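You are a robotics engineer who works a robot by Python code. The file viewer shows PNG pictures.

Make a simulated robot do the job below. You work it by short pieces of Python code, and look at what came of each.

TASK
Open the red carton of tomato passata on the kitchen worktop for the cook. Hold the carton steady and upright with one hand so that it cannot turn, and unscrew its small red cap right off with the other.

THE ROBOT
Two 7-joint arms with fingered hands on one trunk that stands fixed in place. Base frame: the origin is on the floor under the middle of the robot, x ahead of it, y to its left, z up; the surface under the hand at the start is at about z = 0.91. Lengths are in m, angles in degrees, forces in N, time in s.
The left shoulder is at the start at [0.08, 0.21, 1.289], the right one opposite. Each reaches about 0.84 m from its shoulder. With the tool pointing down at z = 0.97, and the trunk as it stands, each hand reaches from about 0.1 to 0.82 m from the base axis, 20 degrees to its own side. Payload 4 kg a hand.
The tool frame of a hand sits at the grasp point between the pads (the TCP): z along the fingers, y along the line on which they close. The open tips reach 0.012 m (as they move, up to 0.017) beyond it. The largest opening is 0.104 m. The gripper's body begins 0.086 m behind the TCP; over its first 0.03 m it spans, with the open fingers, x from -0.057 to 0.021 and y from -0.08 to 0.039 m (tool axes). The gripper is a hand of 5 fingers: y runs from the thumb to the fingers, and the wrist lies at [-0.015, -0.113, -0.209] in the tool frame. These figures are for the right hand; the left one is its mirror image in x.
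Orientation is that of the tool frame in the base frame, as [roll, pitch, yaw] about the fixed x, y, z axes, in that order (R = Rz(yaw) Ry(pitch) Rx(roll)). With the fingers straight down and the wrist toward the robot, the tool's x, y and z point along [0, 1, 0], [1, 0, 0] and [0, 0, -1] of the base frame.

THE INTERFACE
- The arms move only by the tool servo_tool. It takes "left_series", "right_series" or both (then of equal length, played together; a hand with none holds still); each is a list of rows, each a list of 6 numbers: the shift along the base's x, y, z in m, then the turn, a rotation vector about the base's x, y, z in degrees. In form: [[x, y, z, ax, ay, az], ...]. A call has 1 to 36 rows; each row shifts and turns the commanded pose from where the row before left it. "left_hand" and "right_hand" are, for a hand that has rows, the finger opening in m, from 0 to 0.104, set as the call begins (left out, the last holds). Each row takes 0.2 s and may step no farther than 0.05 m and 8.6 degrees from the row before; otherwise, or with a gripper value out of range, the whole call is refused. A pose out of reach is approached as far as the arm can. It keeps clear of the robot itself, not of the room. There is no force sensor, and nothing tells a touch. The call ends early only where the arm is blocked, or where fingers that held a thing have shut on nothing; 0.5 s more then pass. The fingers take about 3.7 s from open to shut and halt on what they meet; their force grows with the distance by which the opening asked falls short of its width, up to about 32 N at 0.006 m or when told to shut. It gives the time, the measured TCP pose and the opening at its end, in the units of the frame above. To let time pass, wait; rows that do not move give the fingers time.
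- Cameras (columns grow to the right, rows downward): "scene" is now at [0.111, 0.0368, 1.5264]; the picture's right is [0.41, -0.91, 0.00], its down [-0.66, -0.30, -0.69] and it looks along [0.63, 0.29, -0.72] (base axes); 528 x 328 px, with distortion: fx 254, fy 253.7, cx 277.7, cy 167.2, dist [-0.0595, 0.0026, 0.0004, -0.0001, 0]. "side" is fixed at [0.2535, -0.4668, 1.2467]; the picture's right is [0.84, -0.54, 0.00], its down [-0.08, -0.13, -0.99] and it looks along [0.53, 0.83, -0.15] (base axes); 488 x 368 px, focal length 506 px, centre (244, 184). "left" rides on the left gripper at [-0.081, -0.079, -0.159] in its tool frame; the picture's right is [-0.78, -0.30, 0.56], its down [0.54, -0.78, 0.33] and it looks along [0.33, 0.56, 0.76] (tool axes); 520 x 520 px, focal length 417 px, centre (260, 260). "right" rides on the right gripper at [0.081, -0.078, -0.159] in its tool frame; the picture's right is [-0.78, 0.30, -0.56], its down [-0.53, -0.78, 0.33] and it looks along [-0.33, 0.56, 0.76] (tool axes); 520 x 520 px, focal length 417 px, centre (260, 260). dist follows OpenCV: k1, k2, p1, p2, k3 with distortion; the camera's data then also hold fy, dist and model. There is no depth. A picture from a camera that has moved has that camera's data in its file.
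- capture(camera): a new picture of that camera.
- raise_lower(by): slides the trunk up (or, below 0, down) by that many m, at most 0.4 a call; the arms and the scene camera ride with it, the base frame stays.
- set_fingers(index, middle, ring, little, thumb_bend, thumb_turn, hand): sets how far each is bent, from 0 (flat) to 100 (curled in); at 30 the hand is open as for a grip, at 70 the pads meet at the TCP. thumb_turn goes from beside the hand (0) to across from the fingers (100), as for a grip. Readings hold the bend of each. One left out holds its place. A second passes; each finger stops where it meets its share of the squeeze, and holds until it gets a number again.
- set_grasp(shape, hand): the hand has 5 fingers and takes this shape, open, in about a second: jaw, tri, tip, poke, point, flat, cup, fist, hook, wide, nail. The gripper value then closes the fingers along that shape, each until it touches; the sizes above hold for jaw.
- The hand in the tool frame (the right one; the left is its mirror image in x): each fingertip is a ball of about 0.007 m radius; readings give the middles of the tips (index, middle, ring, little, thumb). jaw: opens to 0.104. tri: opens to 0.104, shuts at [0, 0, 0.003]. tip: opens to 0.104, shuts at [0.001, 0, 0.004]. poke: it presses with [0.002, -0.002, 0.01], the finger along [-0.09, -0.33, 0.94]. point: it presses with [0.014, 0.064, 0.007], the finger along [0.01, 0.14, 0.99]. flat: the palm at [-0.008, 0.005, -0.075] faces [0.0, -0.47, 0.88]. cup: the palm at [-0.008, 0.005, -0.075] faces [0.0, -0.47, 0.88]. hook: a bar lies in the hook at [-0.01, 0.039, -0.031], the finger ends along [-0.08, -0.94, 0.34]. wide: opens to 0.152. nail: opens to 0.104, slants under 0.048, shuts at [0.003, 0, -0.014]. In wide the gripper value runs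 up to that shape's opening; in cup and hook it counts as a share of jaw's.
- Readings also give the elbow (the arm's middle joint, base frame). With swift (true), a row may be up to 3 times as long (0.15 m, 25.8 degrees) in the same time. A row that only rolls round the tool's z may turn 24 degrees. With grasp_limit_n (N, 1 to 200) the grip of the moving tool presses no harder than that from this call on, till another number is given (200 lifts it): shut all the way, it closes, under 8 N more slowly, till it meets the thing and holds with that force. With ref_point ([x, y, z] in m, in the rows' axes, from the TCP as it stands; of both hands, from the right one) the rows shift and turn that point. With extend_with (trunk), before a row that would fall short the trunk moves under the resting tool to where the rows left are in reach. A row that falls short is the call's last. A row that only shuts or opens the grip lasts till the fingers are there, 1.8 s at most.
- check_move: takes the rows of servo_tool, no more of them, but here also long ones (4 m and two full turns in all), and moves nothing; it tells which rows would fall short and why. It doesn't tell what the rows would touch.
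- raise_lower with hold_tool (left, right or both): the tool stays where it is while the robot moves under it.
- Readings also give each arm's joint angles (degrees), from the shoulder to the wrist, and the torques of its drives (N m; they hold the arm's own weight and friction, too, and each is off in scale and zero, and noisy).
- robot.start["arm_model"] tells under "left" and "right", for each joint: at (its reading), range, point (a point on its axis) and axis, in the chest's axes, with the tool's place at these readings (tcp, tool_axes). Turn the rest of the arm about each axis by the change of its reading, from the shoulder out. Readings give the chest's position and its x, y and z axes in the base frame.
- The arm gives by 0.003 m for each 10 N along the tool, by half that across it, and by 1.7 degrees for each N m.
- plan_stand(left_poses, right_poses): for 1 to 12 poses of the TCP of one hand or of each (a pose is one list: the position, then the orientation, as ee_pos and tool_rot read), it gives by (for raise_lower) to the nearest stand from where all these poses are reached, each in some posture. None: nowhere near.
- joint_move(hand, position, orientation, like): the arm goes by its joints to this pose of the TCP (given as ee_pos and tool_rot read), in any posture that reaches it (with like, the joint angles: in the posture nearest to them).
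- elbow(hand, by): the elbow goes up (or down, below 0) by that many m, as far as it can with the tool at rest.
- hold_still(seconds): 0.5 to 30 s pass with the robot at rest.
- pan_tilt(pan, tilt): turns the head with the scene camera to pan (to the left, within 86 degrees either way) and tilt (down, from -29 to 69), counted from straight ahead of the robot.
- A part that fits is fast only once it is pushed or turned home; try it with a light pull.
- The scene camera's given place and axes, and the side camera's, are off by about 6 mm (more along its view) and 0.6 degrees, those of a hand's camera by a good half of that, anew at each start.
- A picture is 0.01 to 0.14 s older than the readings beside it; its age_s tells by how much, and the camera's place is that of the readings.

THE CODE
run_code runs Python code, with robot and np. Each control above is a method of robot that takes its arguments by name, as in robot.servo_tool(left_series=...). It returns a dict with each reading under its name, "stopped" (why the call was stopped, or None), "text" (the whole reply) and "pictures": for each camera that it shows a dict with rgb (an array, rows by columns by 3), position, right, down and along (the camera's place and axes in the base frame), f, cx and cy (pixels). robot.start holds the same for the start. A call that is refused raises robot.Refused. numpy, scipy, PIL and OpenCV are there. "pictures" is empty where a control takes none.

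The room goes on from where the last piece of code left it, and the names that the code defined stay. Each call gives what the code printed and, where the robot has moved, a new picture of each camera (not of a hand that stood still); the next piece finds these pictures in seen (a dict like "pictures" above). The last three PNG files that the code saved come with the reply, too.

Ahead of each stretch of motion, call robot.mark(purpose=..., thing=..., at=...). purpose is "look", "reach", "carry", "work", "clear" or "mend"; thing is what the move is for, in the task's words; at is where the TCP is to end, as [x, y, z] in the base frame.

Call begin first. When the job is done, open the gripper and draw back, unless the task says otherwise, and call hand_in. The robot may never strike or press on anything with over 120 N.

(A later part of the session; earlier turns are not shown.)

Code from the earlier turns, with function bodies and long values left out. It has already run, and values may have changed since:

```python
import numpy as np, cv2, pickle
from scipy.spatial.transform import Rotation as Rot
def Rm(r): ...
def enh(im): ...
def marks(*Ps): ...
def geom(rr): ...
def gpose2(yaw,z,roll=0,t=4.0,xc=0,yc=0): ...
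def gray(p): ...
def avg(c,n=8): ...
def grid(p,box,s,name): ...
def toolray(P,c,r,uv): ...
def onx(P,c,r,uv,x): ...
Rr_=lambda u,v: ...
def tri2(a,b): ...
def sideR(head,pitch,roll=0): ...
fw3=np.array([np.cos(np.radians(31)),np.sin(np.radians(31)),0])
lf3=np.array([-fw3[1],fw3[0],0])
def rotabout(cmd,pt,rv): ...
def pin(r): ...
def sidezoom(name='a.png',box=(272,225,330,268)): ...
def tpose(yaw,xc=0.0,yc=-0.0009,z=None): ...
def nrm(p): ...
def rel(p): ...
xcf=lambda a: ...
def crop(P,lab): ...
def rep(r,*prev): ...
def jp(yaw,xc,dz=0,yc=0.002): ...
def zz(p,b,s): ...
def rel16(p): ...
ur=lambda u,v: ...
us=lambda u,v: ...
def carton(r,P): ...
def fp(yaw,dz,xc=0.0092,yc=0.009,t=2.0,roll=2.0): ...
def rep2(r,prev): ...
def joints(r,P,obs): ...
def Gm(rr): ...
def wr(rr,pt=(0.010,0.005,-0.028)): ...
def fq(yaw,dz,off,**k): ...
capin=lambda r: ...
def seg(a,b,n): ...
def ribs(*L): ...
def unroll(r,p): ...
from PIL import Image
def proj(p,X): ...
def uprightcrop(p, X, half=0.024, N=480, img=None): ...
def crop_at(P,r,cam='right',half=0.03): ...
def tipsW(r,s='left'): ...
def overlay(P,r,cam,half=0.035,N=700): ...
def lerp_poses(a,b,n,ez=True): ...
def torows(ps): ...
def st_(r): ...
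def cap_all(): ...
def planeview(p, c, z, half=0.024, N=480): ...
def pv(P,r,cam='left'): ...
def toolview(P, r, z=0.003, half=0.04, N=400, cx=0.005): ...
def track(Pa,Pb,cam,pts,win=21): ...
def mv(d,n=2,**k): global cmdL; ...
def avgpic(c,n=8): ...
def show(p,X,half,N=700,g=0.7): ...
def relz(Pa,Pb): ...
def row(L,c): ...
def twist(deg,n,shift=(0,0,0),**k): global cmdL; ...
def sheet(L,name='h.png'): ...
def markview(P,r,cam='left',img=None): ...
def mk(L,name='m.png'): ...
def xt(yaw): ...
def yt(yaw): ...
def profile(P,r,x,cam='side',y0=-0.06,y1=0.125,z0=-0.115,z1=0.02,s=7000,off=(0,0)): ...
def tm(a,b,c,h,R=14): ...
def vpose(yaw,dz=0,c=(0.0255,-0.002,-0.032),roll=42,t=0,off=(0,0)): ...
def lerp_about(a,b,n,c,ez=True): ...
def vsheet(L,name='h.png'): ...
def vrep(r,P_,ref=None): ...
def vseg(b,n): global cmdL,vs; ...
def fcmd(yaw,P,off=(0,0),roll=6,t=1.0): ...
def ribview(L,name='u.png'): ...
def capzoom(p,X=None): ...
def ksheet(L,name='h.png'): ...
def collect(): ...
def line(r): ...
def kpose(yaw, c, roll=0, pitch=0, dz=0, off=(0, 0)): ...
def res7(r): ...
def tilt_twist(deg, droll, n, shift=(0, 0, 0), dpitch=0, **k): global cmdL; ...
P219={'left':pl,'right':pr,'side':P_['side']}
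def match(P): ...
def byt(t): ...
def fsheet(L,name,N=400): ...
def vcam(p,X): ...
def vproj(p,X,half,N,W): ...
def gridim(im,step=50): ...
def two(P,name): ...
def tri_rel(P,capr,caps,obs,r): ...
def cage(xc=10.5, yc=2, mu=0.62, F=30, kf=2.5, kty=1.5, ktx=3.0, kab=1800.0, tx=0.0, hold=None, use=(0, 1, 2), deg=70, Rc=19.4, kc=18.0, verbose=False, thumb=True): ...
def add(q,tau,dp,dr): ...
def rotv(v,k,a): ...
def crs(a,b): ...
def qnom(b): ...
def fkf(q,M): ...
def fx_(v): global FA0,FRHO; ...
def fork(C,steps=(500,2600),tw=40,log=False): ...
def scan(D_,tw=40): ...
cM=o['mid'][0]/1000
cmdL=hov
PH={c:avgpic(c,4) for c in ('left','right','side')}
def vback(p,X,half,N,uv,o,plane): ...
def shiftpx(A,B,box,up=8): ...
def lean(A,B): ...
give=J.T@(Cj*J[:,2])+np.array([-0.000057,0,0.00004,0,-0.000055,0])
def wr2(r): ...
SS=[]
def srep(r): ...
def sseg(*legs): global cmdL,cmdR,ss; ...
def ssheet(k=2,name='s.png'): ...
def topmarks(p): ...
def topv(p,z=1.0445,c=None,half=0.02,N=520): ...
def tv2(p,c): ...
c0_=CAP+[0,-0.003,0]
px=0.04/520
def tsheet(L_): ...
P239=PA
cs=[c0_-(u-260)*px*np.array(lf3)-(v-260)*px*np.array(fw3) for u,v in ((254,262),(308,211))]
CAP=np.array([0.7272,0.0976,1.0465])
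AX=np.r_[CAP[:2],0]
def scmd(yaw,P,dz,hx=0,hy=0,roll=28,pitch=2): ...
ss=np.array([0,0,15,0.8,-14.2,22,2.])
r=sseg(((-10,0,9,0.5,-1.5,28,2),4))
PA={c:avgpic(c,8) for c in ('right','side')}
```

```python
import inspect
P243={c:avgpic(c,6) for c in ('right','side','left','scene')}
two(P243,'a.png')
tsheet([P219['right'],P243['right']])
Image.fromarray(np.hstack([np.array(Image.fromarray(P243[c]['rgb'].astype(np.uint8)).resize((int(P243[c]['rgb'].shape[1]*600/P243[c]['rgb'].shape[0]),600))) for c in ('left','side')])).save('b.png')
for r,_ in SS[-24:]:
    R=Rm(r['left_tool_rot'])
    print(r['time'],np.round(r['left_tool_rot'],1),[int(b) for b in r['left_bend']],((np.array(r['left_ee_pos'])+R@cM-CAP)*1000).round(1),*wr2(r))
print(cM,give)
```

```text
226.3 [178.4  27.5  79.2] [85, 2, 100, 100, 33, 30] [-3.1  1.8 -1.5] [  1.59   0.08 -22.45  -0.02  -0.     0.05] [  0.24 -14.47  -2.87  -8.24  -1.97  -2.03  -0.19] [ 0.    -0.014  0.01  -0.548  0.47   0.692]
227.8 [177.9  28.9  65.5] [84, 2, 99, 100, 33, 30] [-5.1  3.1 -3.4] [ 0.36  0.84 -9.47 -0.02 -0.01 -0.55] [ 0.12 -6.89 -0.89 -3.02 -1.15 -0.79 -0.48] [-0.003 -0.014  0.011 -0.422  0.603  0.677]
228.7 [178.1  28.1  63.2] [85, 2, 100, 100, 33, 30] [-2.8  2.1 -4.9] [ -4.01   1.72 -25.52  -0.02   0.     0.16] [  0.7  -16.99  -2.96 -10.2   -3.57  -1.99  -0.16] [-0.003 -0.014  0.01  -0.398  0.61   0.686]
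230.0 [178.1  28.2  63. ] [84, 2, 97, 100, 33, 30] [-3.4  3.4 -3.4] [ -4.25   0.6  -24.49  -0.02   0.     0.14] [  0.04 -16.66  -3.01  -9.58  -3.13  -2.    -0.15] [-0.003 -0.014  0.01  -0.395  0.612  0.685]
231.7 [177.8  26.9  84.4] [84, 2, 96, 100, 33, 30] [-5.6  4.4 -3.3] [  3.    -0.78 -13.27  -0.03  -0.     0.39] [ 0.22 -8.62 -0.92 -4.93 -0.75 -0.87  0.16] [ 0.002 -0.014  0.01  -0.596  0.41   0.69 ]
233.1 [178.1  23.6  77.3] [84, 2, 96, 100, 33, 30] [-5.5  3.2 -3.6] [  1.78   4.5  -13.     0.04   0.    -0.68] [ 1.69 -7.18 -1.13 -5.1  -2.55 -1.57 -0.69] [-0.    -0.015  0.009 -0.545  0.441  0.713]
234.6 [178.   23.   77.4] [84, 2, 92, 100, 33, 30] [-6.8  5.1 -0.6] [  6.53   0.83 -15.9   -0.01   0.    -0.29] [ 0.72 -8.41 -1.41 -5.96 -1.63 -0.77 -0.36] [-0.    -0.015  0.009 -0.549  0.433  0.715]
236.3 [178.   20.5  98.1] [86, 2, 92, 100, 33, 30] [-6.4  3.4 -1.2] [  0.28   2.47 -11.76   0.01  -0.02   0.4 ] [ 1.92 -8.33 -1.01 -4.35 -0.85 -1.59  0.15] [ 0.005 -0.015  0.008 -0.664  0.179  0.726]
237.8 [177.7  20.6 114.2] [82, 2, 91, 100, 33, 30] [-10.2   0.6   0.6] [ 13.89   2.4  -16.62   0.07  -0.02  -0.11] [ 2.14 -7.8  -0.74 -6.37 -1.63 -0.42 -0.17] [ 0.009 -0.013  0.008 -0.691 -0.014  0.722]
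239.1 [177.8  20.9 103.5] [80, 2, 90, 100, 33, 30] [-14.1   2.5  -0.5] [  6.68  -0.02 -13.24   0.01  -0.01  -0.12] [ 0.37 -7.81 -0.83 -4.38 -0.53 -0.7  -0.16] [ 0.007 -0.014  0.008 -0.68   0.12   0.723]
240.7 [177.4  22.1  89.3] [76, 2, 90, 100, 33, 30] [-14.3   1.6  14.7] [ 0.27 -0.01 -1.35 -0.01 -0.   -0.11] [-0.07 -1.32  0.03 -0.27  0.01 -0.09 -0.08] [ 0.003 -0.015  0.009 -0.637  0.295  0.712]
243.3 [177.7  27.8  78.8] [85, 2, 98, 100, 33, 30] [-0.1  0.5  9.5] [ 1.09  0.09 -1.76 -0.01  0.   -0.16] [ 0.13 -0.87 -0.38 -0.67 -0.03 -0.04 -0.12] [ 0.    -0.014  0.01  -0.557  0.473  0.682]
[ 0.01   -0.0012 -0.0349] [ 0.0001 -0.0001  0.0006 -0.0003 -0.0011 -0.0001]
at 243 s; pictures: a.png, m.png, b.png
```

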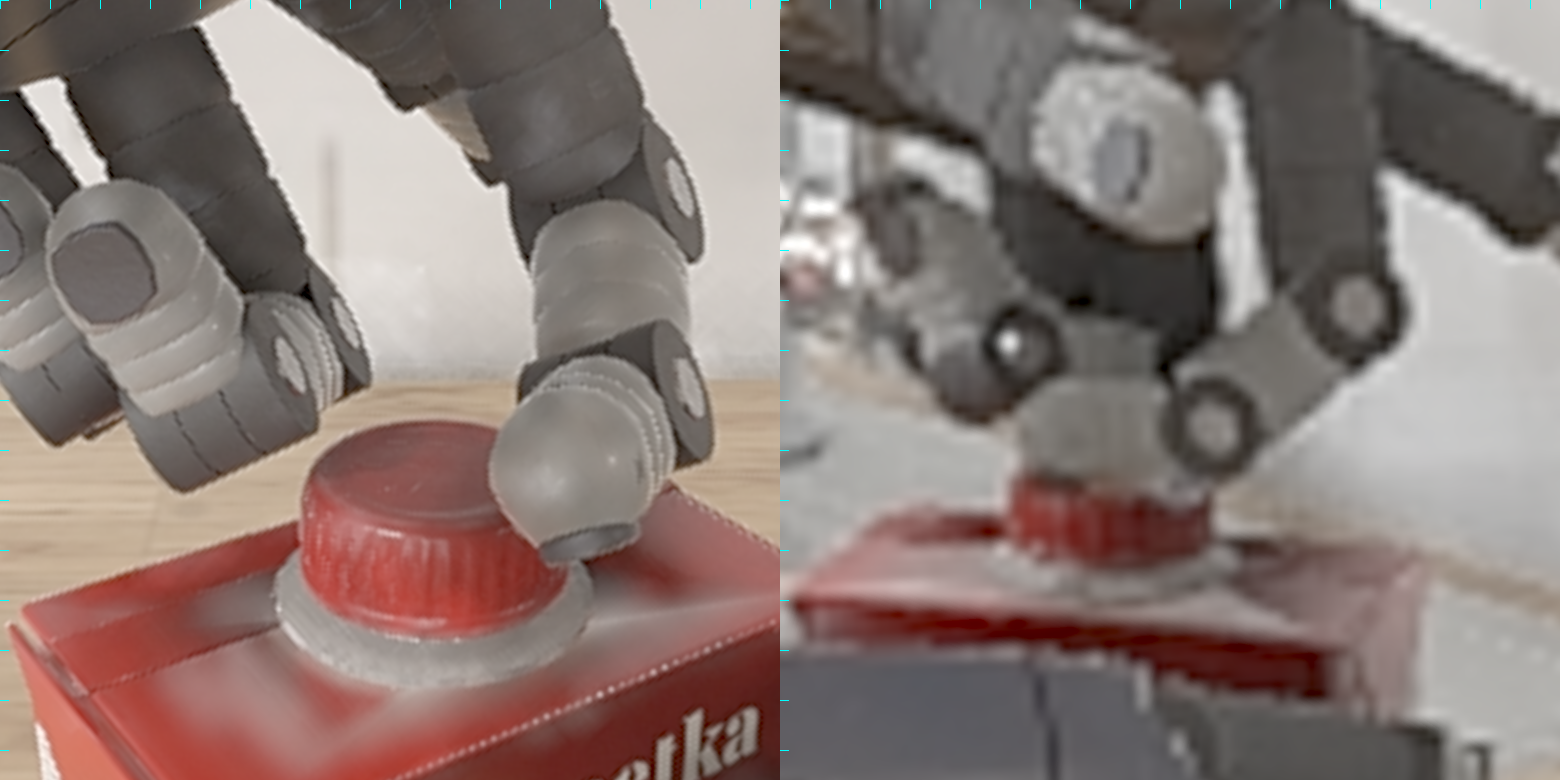

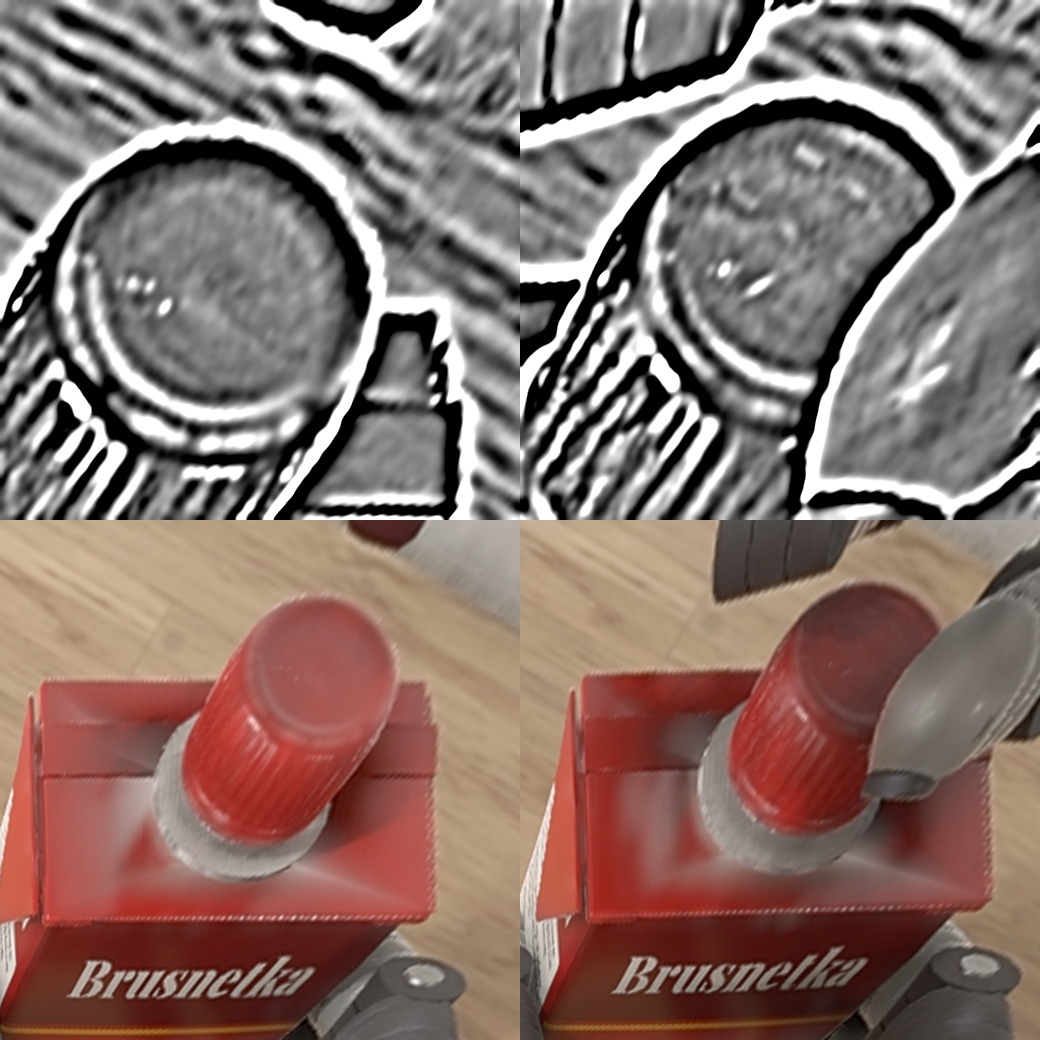

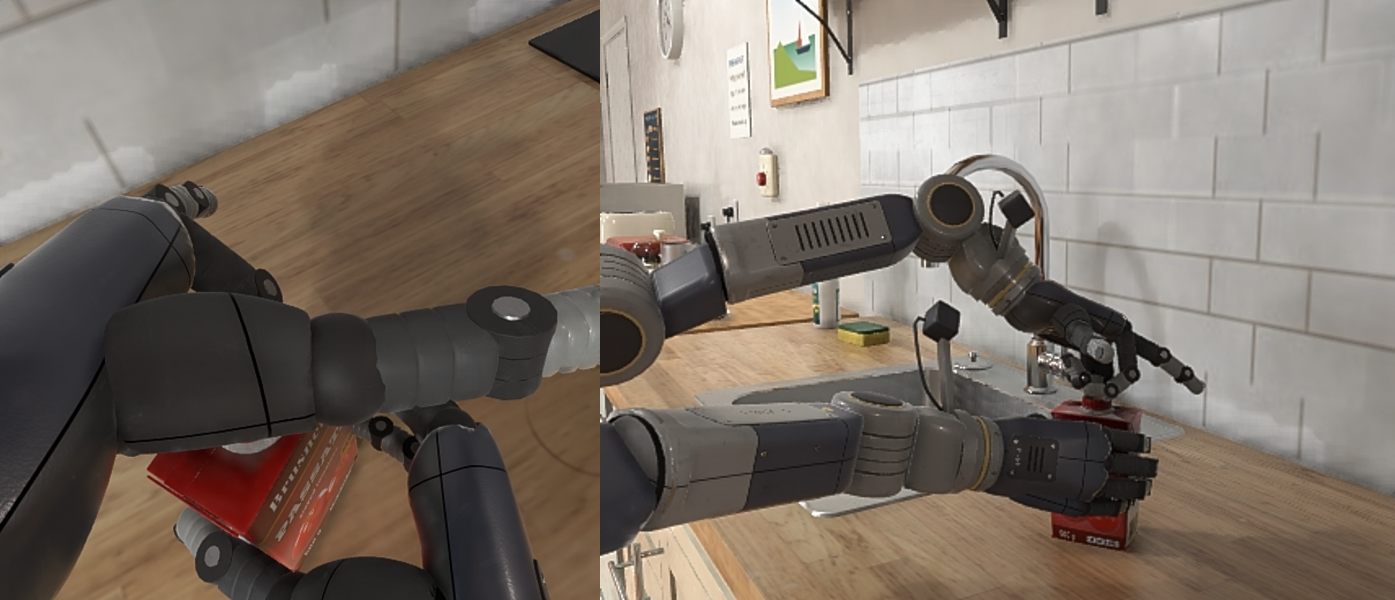

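```python
robot.mark(purpose='work',thing='red cap',at=[float(v) for v in scmd(-16,26,-1.5,0.4,-2.3,28.5,2)[0]])
r=sseg(((-32,0,7,0.5,-1.5,28,2),4),((-27,12,0.5,0.4,-2.0,28,2),4),((-16,26,-1.5,0.4,-2.3,28.5,2),5))
P={c:avgpic(c,5) for c in ('right','side')}
two(P,'a.png'); tsheet([P243['right'],P['right']])
```

```text
246.4 None fingers w 0.0772 [0.7202, 0.0738, 1.0281] [177.9, 28.1, 72.9] [86, 2, 98, 100, 33, 30] I [ -4.3 -15.2 -28. ] M [ 11.2 103.9 -17.5] R [ 24.2 -11.3 -60.8] T [-91.5 -43.3 -39.3] {'fw': 6.4, 'lf': -4.8, 'Fz': -43.9, 'M': [-0.14, -0.0], 'T': 0.94}
   mid-CAP [-2.   1.1  7.6] W [ 14.54   0.74 -47.54   0.01  -0.01  -0.17] [  1.49 -27.38  -5.89 -15.95  -6.13  -1.65  -0.65] [-0.001 -0.014  0.01  -0.495  0.535  0.684]
   R [0.7277, 0.0991, 0.9958] [-0.2  -0.6   0.93] [0.57, 12.07, -0.32, 5.74, -0.27, -0.5, -0.06] [-0.0024, 0.0009, 1.2908] foot ([1.12, 0.25], 0.89) top ([1.25, 0.25], 0.97)
at 246 s; pictures: scene, left, side, a.png, m.png
```

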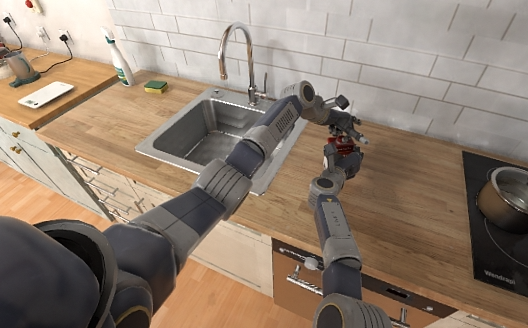

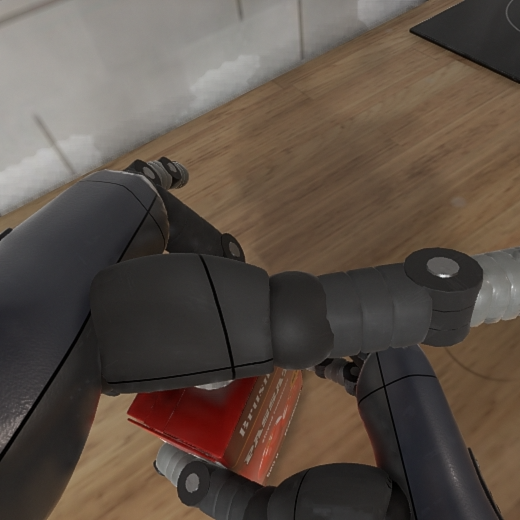

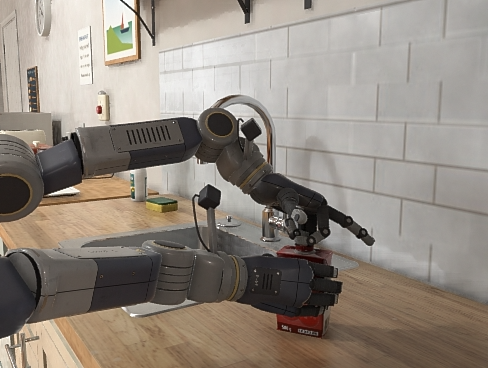

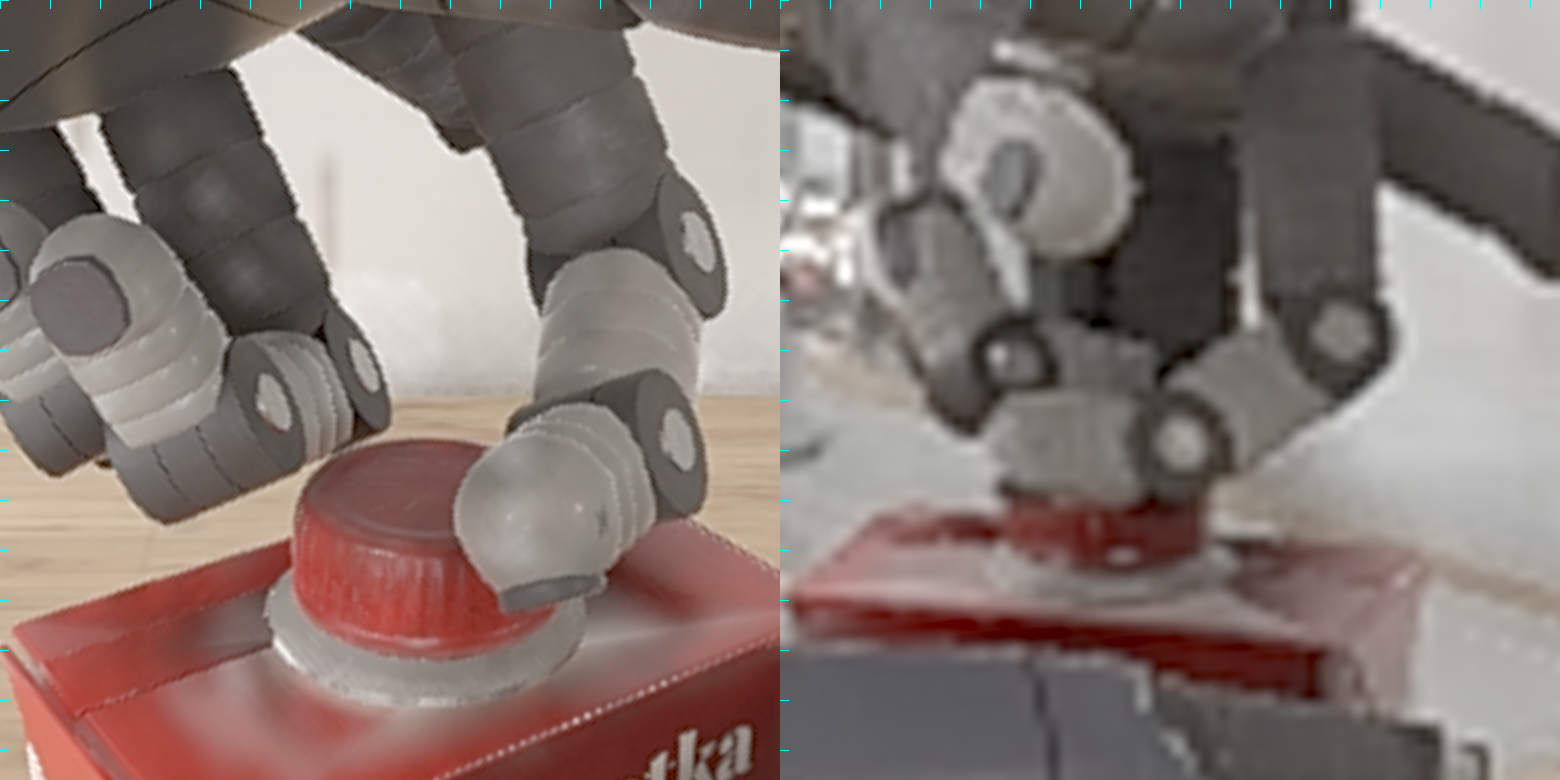

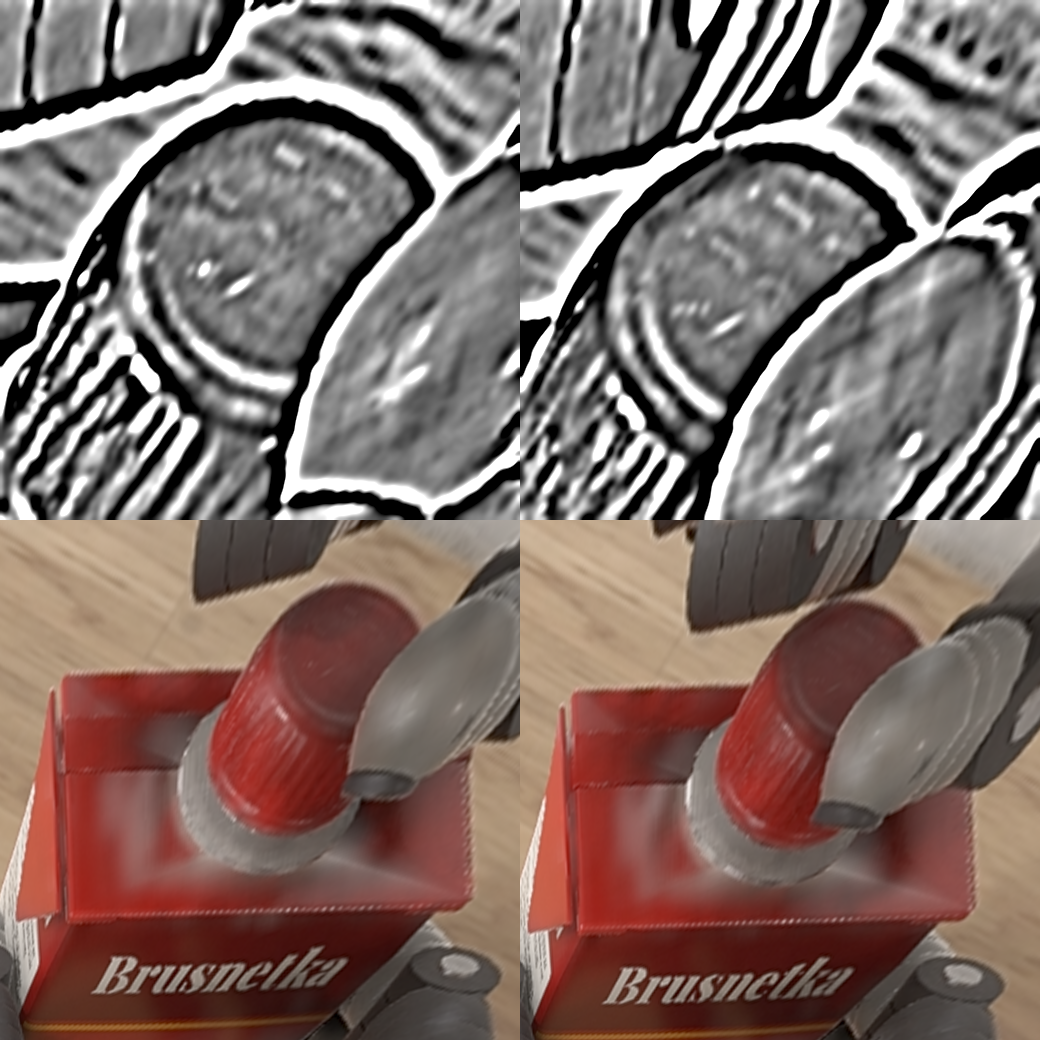

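```python
P246=P
def cmp(idx,name='s.png',S=520):
    Image.fromarray(np.vstack([np.hstack([show(SS[i][1][c],CAP+o,h,S,0.55) for i in idx]) for c,o,h in (('right',[0,0,0.004],0.036),('side',[-0.005,0.004,0.012],0.045))])).save(name)
cmp([0,1,-1])
cmp([2,4,7],'t.png')
for i in (0,1,2,4,7,-2,-1):
    r=SS[i][0]; print(r['time'],r['right_ee_pos'],r['chest position'],r['left_ee_pos'])
```

```text
226.3 [0.7268, 0.1006, 0.9962] [0.0014, 0.0009, 1.2896] [0.7216, 0.0744, 1.0187]
227.8 [0.7269, 0.1002, 0.9963] [0.0028, 0.0006, 1.2893] [0.7138, 0.0764, 1.0175]
228.7 [0.7269, 0.1002, 0.9963] [0.0029, 0.0004, 1.2902] [0.7151, 0.0761, 1.0156]
231.7 [0.7268, 0.1009, 0.9963] [0.0006, 0.0017, 1.2907] [0.7218, 0.0772, 1.0167]
236.3 [0.7277, 0.1, 0.9979] [0.0031, 0.0004, 1.2902] [0.7263, 0.08, 1.0162]
243.3 [0.7297, 0.0985, 0.9962] [0.0026, 0.0014, 1.29] [0.7248, 0.073, 1.0299]
246.4 [0.7277, 0.0991, 0.9958] [-0.0024, 0.0009, 1.2908] [0.7202, 0.0738, 1.0281]
at 246 s; pictures: s.png, t.png
```

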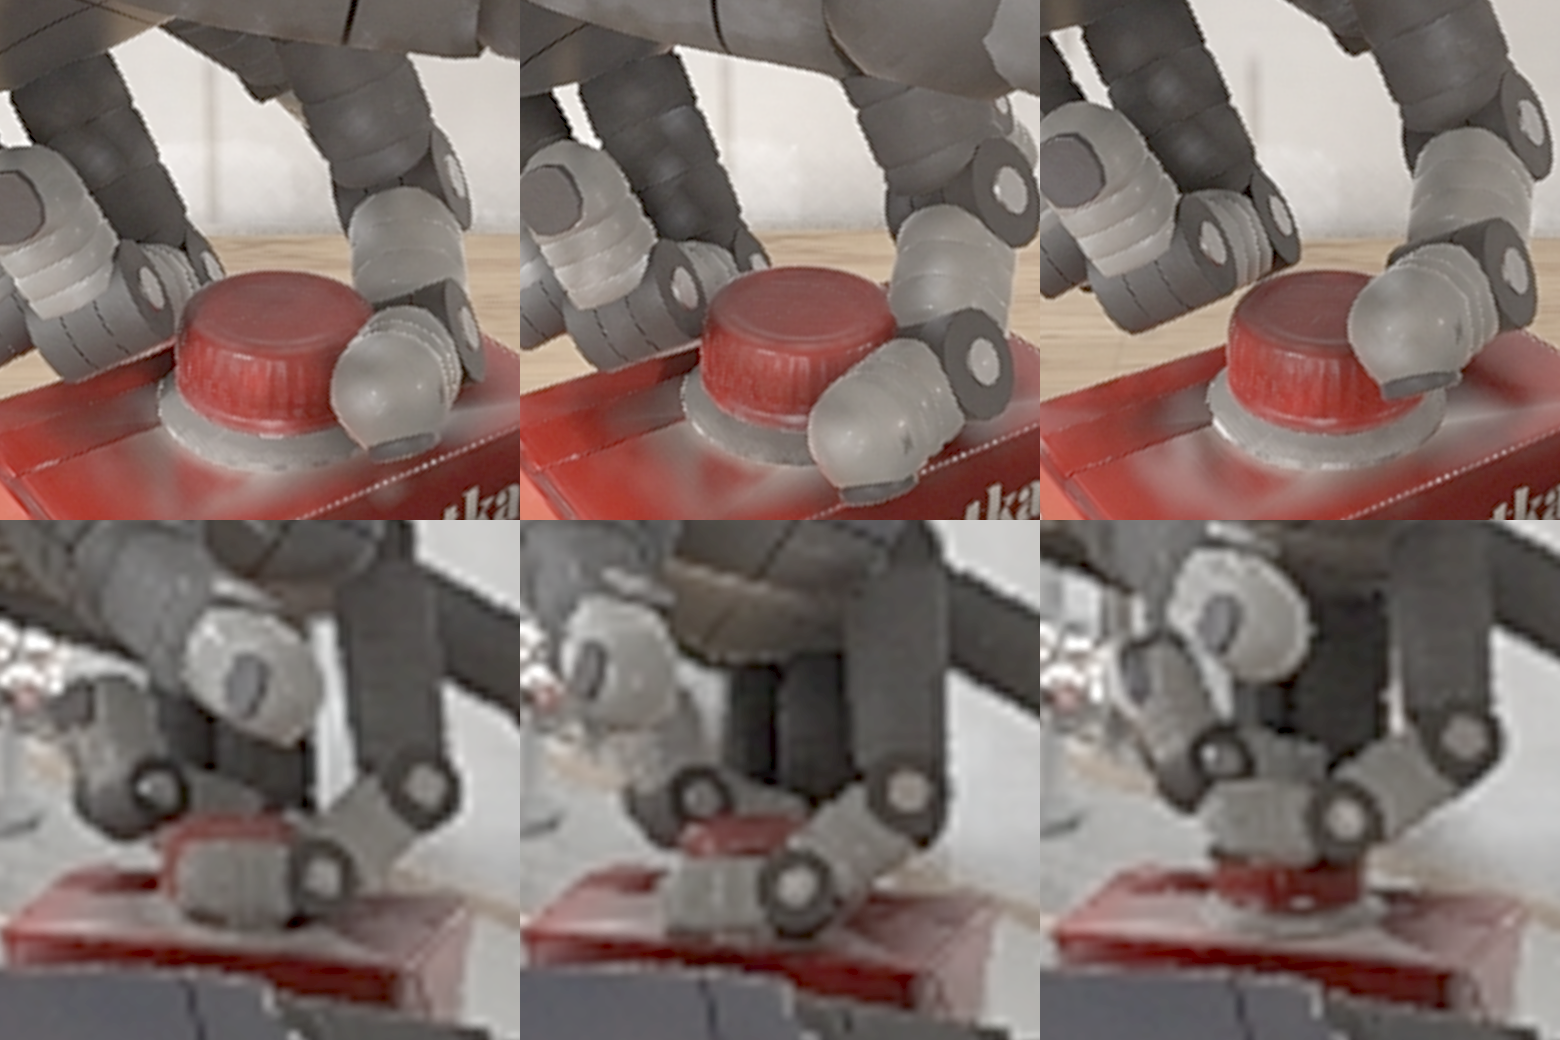

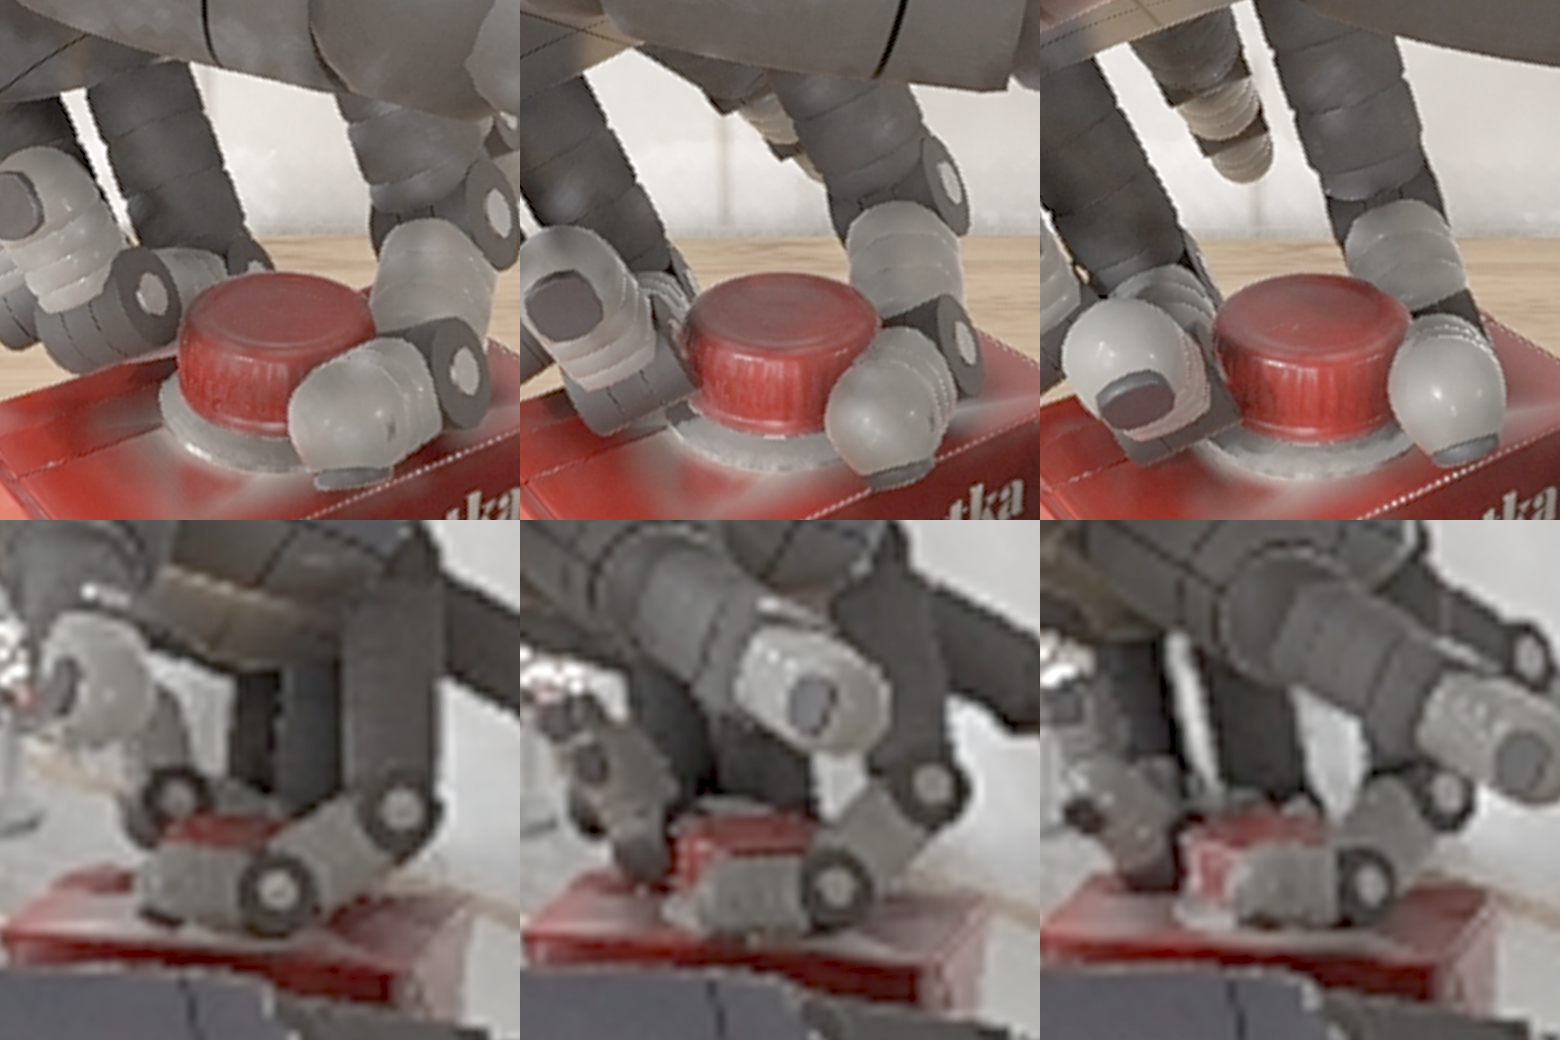

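```python
robot.mark(purpose='mend',thing='red cap',at=[float(v) for v in scmd(-22,10,3,-2.0,-2,28,2)[0]])
r=sseg(((-19,4,7.5,-0.8,-2.0,28,2),3),((-24,1,7,-2.6,-1.8,28,2),2),((-22,10,3,-2.0,-1.8,28,2),3))
P={c:avgpic(c,5) for c in ('right','side')}
two(P,'a.png')
```

```text
248.7 None fingers w 0.0781 [0.7179, 0.0738, 1.0282] [177.4, 27.7, 66.8] [85, 2, 98, 100, 33, 30] I [ -3.6 -16.3 -25.1] M [ 11.2 103.9 -17.5] R [ 22.2 -14.6 -58.5] T [-91.5 -43.3 -39.3] {'fw': 1.2, 'lf': -2.0, 'Fz': -19.6, 'M': [-0.14, 0.01], 'T': 0.43}
   mid-CAP [-2.   0.3  7.8] W [  5.44  -0.29 -21.98  -0.01   0.    -0.19] [  0.08 -12.79  -2.48  -7.63  -2.71  -0.74  -0.36] [-0.003 -0.014  0.01  -0.447  0.578  0.683]
   R [0.7287, 0.0981, 0.9965] [-0.36 -0.35  0.73] [0.01, 11.71, -0.75, 4.85, -0.27, 0.0, -0.07] [0.0004, 0.0011, 1.291] foot ([2.0, 0.62], 0.91) top ([1.75, 0.38], 0.96)
at 249 s; pictures: scene, left, side, a.png
```

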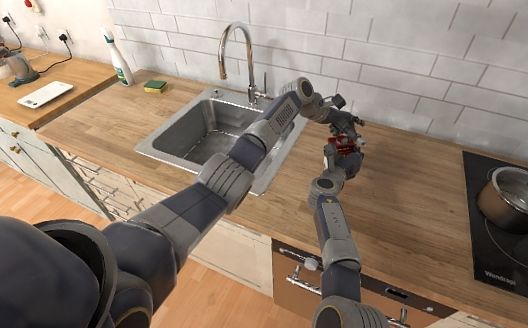

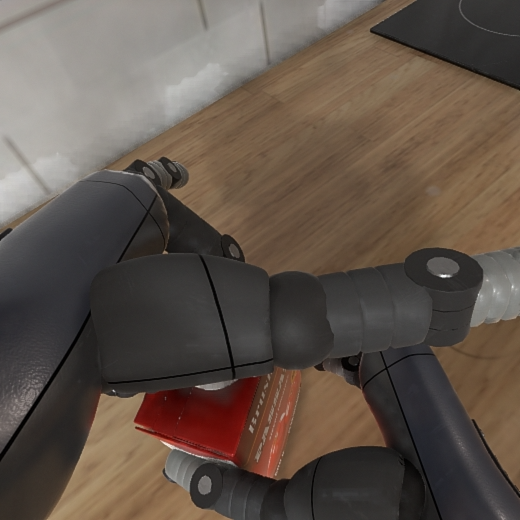

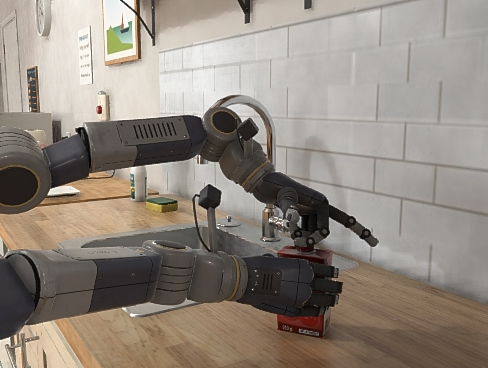

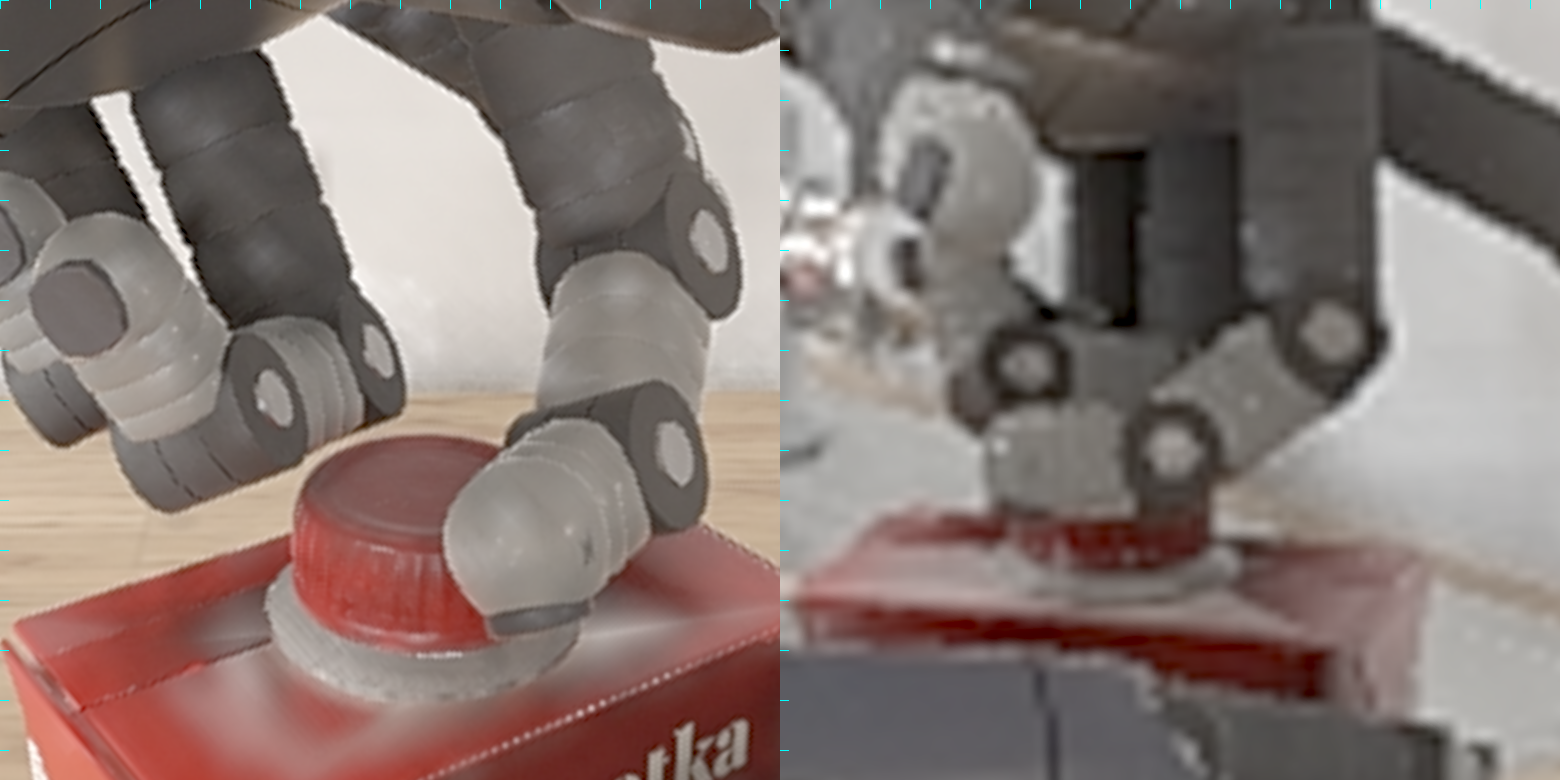

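```python
for r,_ in SS:
    f=np.array(r['left_fingertips'])*1000; R=Rm(r['left_tool_rot'])
    print(r['time'],np.round(r['left_tool_rot'],1),np.round(r['left_bend'],1)[[0,2]],'I',f[0].round(1),'R',f[2].round(1),'L',f[3].round(1),'cap in tool',((R.T@(CAP-np.array(r['left_ee_pos'])))*1000).round(1),wr2(r)[0])
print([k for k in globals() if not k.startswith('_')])
```

```text
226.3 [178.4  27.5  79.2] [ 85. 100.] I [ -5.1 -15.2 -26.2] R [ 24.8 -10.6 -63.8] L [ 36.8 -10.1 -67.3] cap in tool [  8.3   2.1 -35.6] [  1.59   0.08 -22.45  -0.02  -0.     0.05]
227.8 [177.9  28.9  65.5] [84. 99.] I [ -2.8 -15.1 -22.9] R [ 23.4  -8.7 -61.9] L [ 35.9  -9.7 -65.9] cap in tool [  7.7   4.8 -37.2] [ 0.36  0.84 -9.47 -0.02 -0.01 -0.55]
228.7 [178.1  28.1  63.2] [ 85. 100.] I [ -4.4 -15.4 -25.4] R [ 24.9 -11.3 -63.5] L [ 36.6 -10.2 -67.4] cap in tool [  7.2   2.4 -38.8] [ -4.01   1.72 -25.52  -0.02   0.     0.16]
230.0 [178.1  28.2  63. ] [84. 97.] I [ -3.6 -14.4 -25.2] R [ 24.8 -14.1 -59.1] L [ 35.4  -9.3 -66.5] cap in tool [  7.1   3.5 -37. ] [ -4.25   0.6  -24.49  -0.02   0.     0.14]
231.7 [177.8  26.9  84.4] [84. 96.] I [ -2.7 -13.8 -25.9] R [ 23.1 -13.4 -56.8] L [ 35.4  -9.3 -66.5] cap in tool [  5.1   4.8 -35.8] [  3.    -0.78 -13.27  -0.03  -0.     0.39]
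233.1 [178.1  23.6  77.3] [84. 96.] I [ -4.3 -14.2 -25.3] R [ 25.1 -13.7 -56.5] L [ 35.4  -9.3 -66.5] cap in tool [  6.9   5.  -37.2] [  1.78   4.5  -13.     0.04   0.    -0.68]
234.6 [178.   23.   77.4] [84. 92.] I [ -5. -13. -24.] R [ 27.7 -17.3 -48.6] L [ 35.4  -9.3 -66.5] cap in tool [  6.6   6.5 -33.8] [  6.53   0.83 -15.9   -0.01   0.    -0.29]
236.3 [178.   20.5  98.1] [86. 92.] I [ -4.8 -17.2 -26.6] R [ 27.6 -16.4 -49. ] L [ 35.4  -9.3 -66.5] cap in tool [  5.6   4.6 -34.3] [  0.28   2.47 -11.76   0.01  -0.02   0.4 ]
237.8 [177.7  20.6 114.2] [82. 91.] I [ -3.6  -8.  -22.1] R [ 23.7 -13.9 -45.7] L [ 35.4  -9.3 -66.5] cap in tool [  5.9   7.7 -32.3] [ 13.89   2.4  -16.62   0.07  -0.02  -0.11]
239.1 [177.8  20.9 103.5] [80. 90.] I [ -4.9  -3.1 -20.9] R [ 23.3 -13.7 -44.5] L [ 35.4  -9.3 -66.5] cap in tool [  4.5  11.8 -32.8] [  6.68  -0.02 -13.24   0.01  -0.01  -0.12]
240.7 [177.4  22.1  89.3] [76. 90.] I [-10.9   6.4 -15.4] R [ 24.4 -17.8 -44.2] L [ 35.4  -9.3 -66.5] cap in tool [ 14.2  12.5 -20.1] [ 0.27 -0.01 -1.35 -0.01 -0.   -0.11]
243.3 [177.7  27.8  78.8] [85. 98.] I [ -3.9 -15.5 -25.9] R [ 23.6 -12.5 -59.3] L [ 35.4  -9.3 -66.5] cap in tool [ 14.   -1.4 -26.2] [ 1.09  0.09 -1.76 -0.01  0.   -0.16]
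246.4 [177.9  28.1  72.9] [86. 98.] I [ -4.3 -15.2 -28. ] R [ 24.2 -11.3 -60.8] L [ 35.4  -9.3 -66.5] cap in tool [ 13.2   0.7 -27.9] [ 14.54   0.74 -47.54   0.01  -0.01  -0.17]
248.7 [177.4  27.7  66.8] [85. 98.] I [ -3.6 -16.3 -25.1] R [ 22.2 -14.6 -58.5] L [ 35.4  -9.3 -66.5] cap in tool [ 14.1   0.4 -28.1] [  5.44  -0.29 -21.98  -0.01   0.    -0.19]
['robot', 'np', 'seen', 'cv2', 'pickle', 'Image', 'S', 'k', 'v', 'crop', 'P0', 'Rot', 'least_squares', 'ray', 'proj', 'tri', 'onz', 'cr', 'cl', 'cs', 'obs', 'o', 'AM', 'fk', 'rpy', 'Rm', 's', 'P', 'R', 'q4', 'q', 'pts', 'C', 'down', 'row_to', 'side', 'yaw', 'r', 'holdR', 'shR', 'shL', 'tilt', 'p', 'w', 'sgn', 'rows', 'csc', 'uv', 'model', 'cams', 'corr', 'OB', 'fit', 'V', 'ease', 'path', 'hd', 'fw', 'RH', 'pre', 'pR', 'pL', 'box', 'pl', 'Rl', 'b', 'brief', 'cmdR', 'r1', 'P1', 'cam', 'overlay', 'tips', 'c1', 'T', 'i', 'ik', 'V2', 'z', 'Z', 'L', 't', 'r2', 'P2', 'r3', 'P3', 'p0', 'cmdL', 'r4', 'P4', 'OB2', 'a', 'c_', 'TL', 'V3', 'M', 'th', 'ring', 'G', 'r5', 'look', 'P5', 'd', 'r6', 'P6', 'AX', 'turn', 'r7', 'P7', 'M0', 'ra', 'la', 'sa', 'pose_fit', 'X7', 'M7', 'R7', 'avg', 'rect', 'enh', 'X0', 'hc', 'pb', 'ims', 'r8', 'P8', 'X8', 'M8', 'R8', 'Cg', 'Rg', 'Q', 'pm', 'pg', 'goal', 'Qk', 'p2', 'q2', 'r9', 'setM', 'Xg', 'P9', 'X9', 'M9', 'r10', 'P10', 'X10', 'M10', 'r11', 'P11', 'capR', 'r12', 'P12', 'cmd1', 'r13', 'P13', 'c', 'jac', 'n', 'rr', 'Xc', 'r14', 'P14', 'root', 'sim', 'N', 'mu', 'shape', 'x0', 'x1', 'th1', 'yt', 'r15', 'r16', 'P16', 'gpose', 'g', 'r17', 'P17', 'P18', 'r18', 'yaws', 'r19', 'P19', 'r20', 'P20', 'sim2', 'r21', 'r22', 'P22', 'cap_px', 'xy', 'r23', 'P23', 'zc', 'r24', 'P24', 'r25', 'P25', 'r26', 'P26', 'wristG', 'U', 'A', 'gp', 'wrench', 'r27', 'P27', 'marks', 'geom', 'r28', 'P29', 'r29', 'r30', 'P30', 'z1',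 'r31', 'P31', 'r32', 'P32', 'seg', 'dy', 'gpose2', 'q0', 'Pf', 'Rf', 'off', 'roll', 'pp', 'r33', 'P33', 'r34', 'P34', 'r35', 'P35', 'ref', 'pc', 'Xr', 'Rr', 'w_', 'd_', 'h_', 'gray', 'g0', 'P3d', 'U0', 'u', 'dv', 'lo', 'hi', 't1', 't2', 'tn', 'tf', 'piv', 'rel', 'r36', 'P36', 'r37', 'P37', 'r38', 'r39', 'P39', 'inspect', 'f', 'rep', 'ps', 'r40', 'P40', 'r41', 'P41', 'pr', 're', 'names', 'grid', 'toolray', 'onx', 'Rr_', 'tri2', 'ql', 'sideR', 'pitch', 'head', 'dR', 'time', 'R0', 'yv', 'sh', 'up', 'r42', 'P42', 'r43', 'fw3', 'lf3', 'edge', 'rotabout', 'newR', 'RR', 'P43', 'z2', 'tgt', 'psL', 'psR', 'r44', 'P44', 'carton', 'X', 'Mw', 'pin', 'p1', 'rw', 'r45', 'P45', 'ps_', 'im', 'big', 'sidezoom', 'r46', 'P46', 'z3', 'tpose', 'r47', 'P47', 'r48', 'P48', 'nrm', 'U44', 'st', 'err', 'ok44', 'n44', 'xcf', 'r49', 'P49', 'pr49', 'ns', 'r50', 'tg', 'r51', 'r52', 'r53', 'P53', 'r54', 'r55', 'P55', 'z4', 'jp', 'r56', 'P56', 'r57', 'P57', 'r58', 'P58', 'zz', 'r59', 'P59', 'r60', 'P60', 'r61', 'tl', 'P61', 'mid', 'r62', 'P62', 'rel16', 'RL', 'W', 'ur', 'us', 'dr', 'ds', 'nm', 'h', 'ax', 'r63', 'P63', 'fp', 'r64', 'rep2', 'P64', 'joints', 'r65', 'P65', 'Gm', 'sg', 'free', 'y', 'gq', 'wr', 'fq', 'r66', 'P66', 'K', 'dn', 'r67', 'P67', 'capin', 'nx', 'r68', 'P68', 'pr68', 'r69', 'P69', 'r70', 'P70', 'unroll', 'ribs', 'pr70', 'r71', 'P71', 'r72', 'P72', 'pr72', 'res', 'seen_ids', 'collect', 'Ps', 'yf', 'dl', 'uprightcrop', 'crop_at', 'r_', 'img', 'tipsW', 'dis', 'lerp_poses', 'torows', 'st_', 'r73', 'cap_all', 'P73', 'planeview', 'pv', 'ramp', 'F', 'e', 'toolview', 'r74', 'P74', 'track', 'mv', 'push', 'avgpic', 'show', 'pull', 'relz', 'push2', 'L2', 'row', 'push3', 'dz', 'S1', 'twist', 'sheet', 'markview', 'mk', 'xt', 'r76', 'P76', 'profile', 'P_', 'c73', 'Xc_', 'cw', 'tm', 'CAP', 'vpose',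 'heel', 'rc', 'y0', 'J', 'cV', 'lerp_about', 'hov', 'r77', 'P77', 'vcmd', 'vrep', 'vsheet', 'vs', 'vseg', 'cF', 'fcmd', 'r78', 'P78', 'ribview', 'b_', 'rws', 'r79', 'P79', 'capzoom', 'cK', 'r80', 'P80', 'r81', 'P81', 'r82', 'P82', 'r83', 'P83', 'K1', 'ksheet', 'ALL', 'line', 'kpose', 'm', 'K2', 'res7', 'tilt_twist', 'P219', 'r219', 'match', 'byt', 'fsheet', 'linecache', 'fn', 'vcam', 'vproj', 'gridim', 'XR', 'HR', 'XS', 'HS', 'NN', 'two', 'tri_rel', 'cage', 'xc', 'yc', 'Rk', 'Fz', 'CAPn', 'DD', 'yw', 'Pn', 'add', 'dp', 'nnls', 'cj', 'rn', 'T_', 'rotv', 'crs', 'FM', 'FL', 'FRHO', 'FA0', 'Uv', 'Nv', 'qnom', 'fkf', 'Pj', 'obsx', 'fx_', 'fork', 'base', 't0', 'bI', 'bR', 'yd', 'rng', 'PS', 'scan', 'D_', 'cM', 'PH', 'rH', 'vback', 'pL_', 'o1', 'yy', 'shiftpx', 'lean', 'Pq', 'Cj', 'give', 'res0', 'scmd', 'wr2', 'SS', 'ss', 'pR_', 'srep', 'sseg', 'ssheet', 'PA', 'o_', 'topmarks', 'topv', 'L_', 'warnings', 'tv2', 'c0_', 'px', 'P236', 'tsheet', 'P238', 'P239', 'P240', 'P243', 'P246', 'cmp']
at 249 s; pictures: none, as the robot has not moved
```

```python
for r,P_ in SS:
    print(r['time'],end=' '); lean(PH,P_)
```

```text
226.3 foot ([0.0, 0.12], 0.98) top ([-0.25, 0.12], 0.9)
227.8 foot ([-0.12, 0.12], 0.95) top ([-0.12, 0.0], 0.84)
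228.7 foot ([-0.25, 0.12], 0.91) top ([-0.12, 0.12], 0.84)
230.0 foot ([-0.25, 0.12], 0.91) top ([-0.25, 0.12], 0.81)
231.7 foot ([0.0, 0.12], 0.94) top ([-0.25, -0.12], 0.82)
233.1 foot ([0.12, 0.0], 0.96) top ([-0.25, 0.0], 0.86)
234.6 foot ([0.0, -0.12], 0.97) top ([-0.12, -0.12], 0.84)
236.3 foot ([0.88, -0.12], 0.86) top ([0.0, 0.12], 0.79)
237.8 foot ([0.88, -0.88], 0.95) top ([2.0, -0.62], 0.6)
239.1 foot ([1.12, -0.12], 0.92) top ([1.38, 0.12], 0.61)
240.7 foot ([1.75, 0.0], 0.93) top ([1.62, 0.12], 0.94)
243.3 foot ([1.62, 0.25], 0.89) top ([1.75, 0.25], 0.97)
246.4 foot ([1.12, 0.25], 0.89) top ([1.25, 0.25], 0.97)
248.7 foot ([2.0, 0.62], 0.91) top ([1.75, 0.38], 0.96)
at 249 s; pictures: none, as the robot has not moved
```

```python
def setCAP(new):
    global CAP,AX,ss
    d=(np.array(new)-CAP)*1000; ss=ss.copy(); ss[3]-=d@xt(ss[0]); ss[4]-=d@yt(ss[0]); ss[2]-=d[2]
    CAP=np.array(new,float); AX=AX.copy(); AX[:2]=CAP[:2]
    print('ss',ss.round(2),'continuity',((scmd(*ss)[0]-cmdL[0])*1000).round(2))
setCAP([0.7290,0.0960,1.0465])
robot.mark(purpose='work',thing='red cap',at=[float(v) for v in cmdL[0]])
r=robot.set_fingers(hand='left',ring=100); st_(r); srep(r)
P={c:avgpic(c,5) for c in ('right','side')}
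two(P,'a.png')
```

```text
ss [-22.    10.     3.    -1.19  -4.07  28.     2.  ] continuity [0. 0. 0.]
250.0 None fingers w 0.0786 [0.7193, 0.0735, 1.0227] [178.0, 27.8, 66.9] [85, 2, 100, 100, 33, 30] I [ -2.8 -17.  -26.5] M [ 11.2 103.9 -17.5] R [ 24.5 -10.6 -64.2] T [-91.5 -43.3 -39.3] {'fw': -3.2, 'lf': 1.7, 'Fz': -7.9, 'M': [-0.1, 0.0], 'T': 0.32}
   mid-CAP [-2.1  1.6  2.3] W [-2.49  0.34 -9.66 -0.01  0.   -0.11] [-0.22 -6.86 -1.26 -3.72 -1.12 -1.24 -0.17] [-0.003 -0.014  0.01  -0.441  0.579  0.686]
   R [0.7287, 0.0982, 0.9965] [-0.36 -0.35  0.73] [1.02, 11.28, -0.12, 4.73, -0.11, 0.03, -0.15] [0.0035, -0.0001, 1.2897] foot ([1.88, 0.38], 0.88) top ([1.12, 0.38], 0.91)
at 250 s; pictures: scene, left, side, a.png
```

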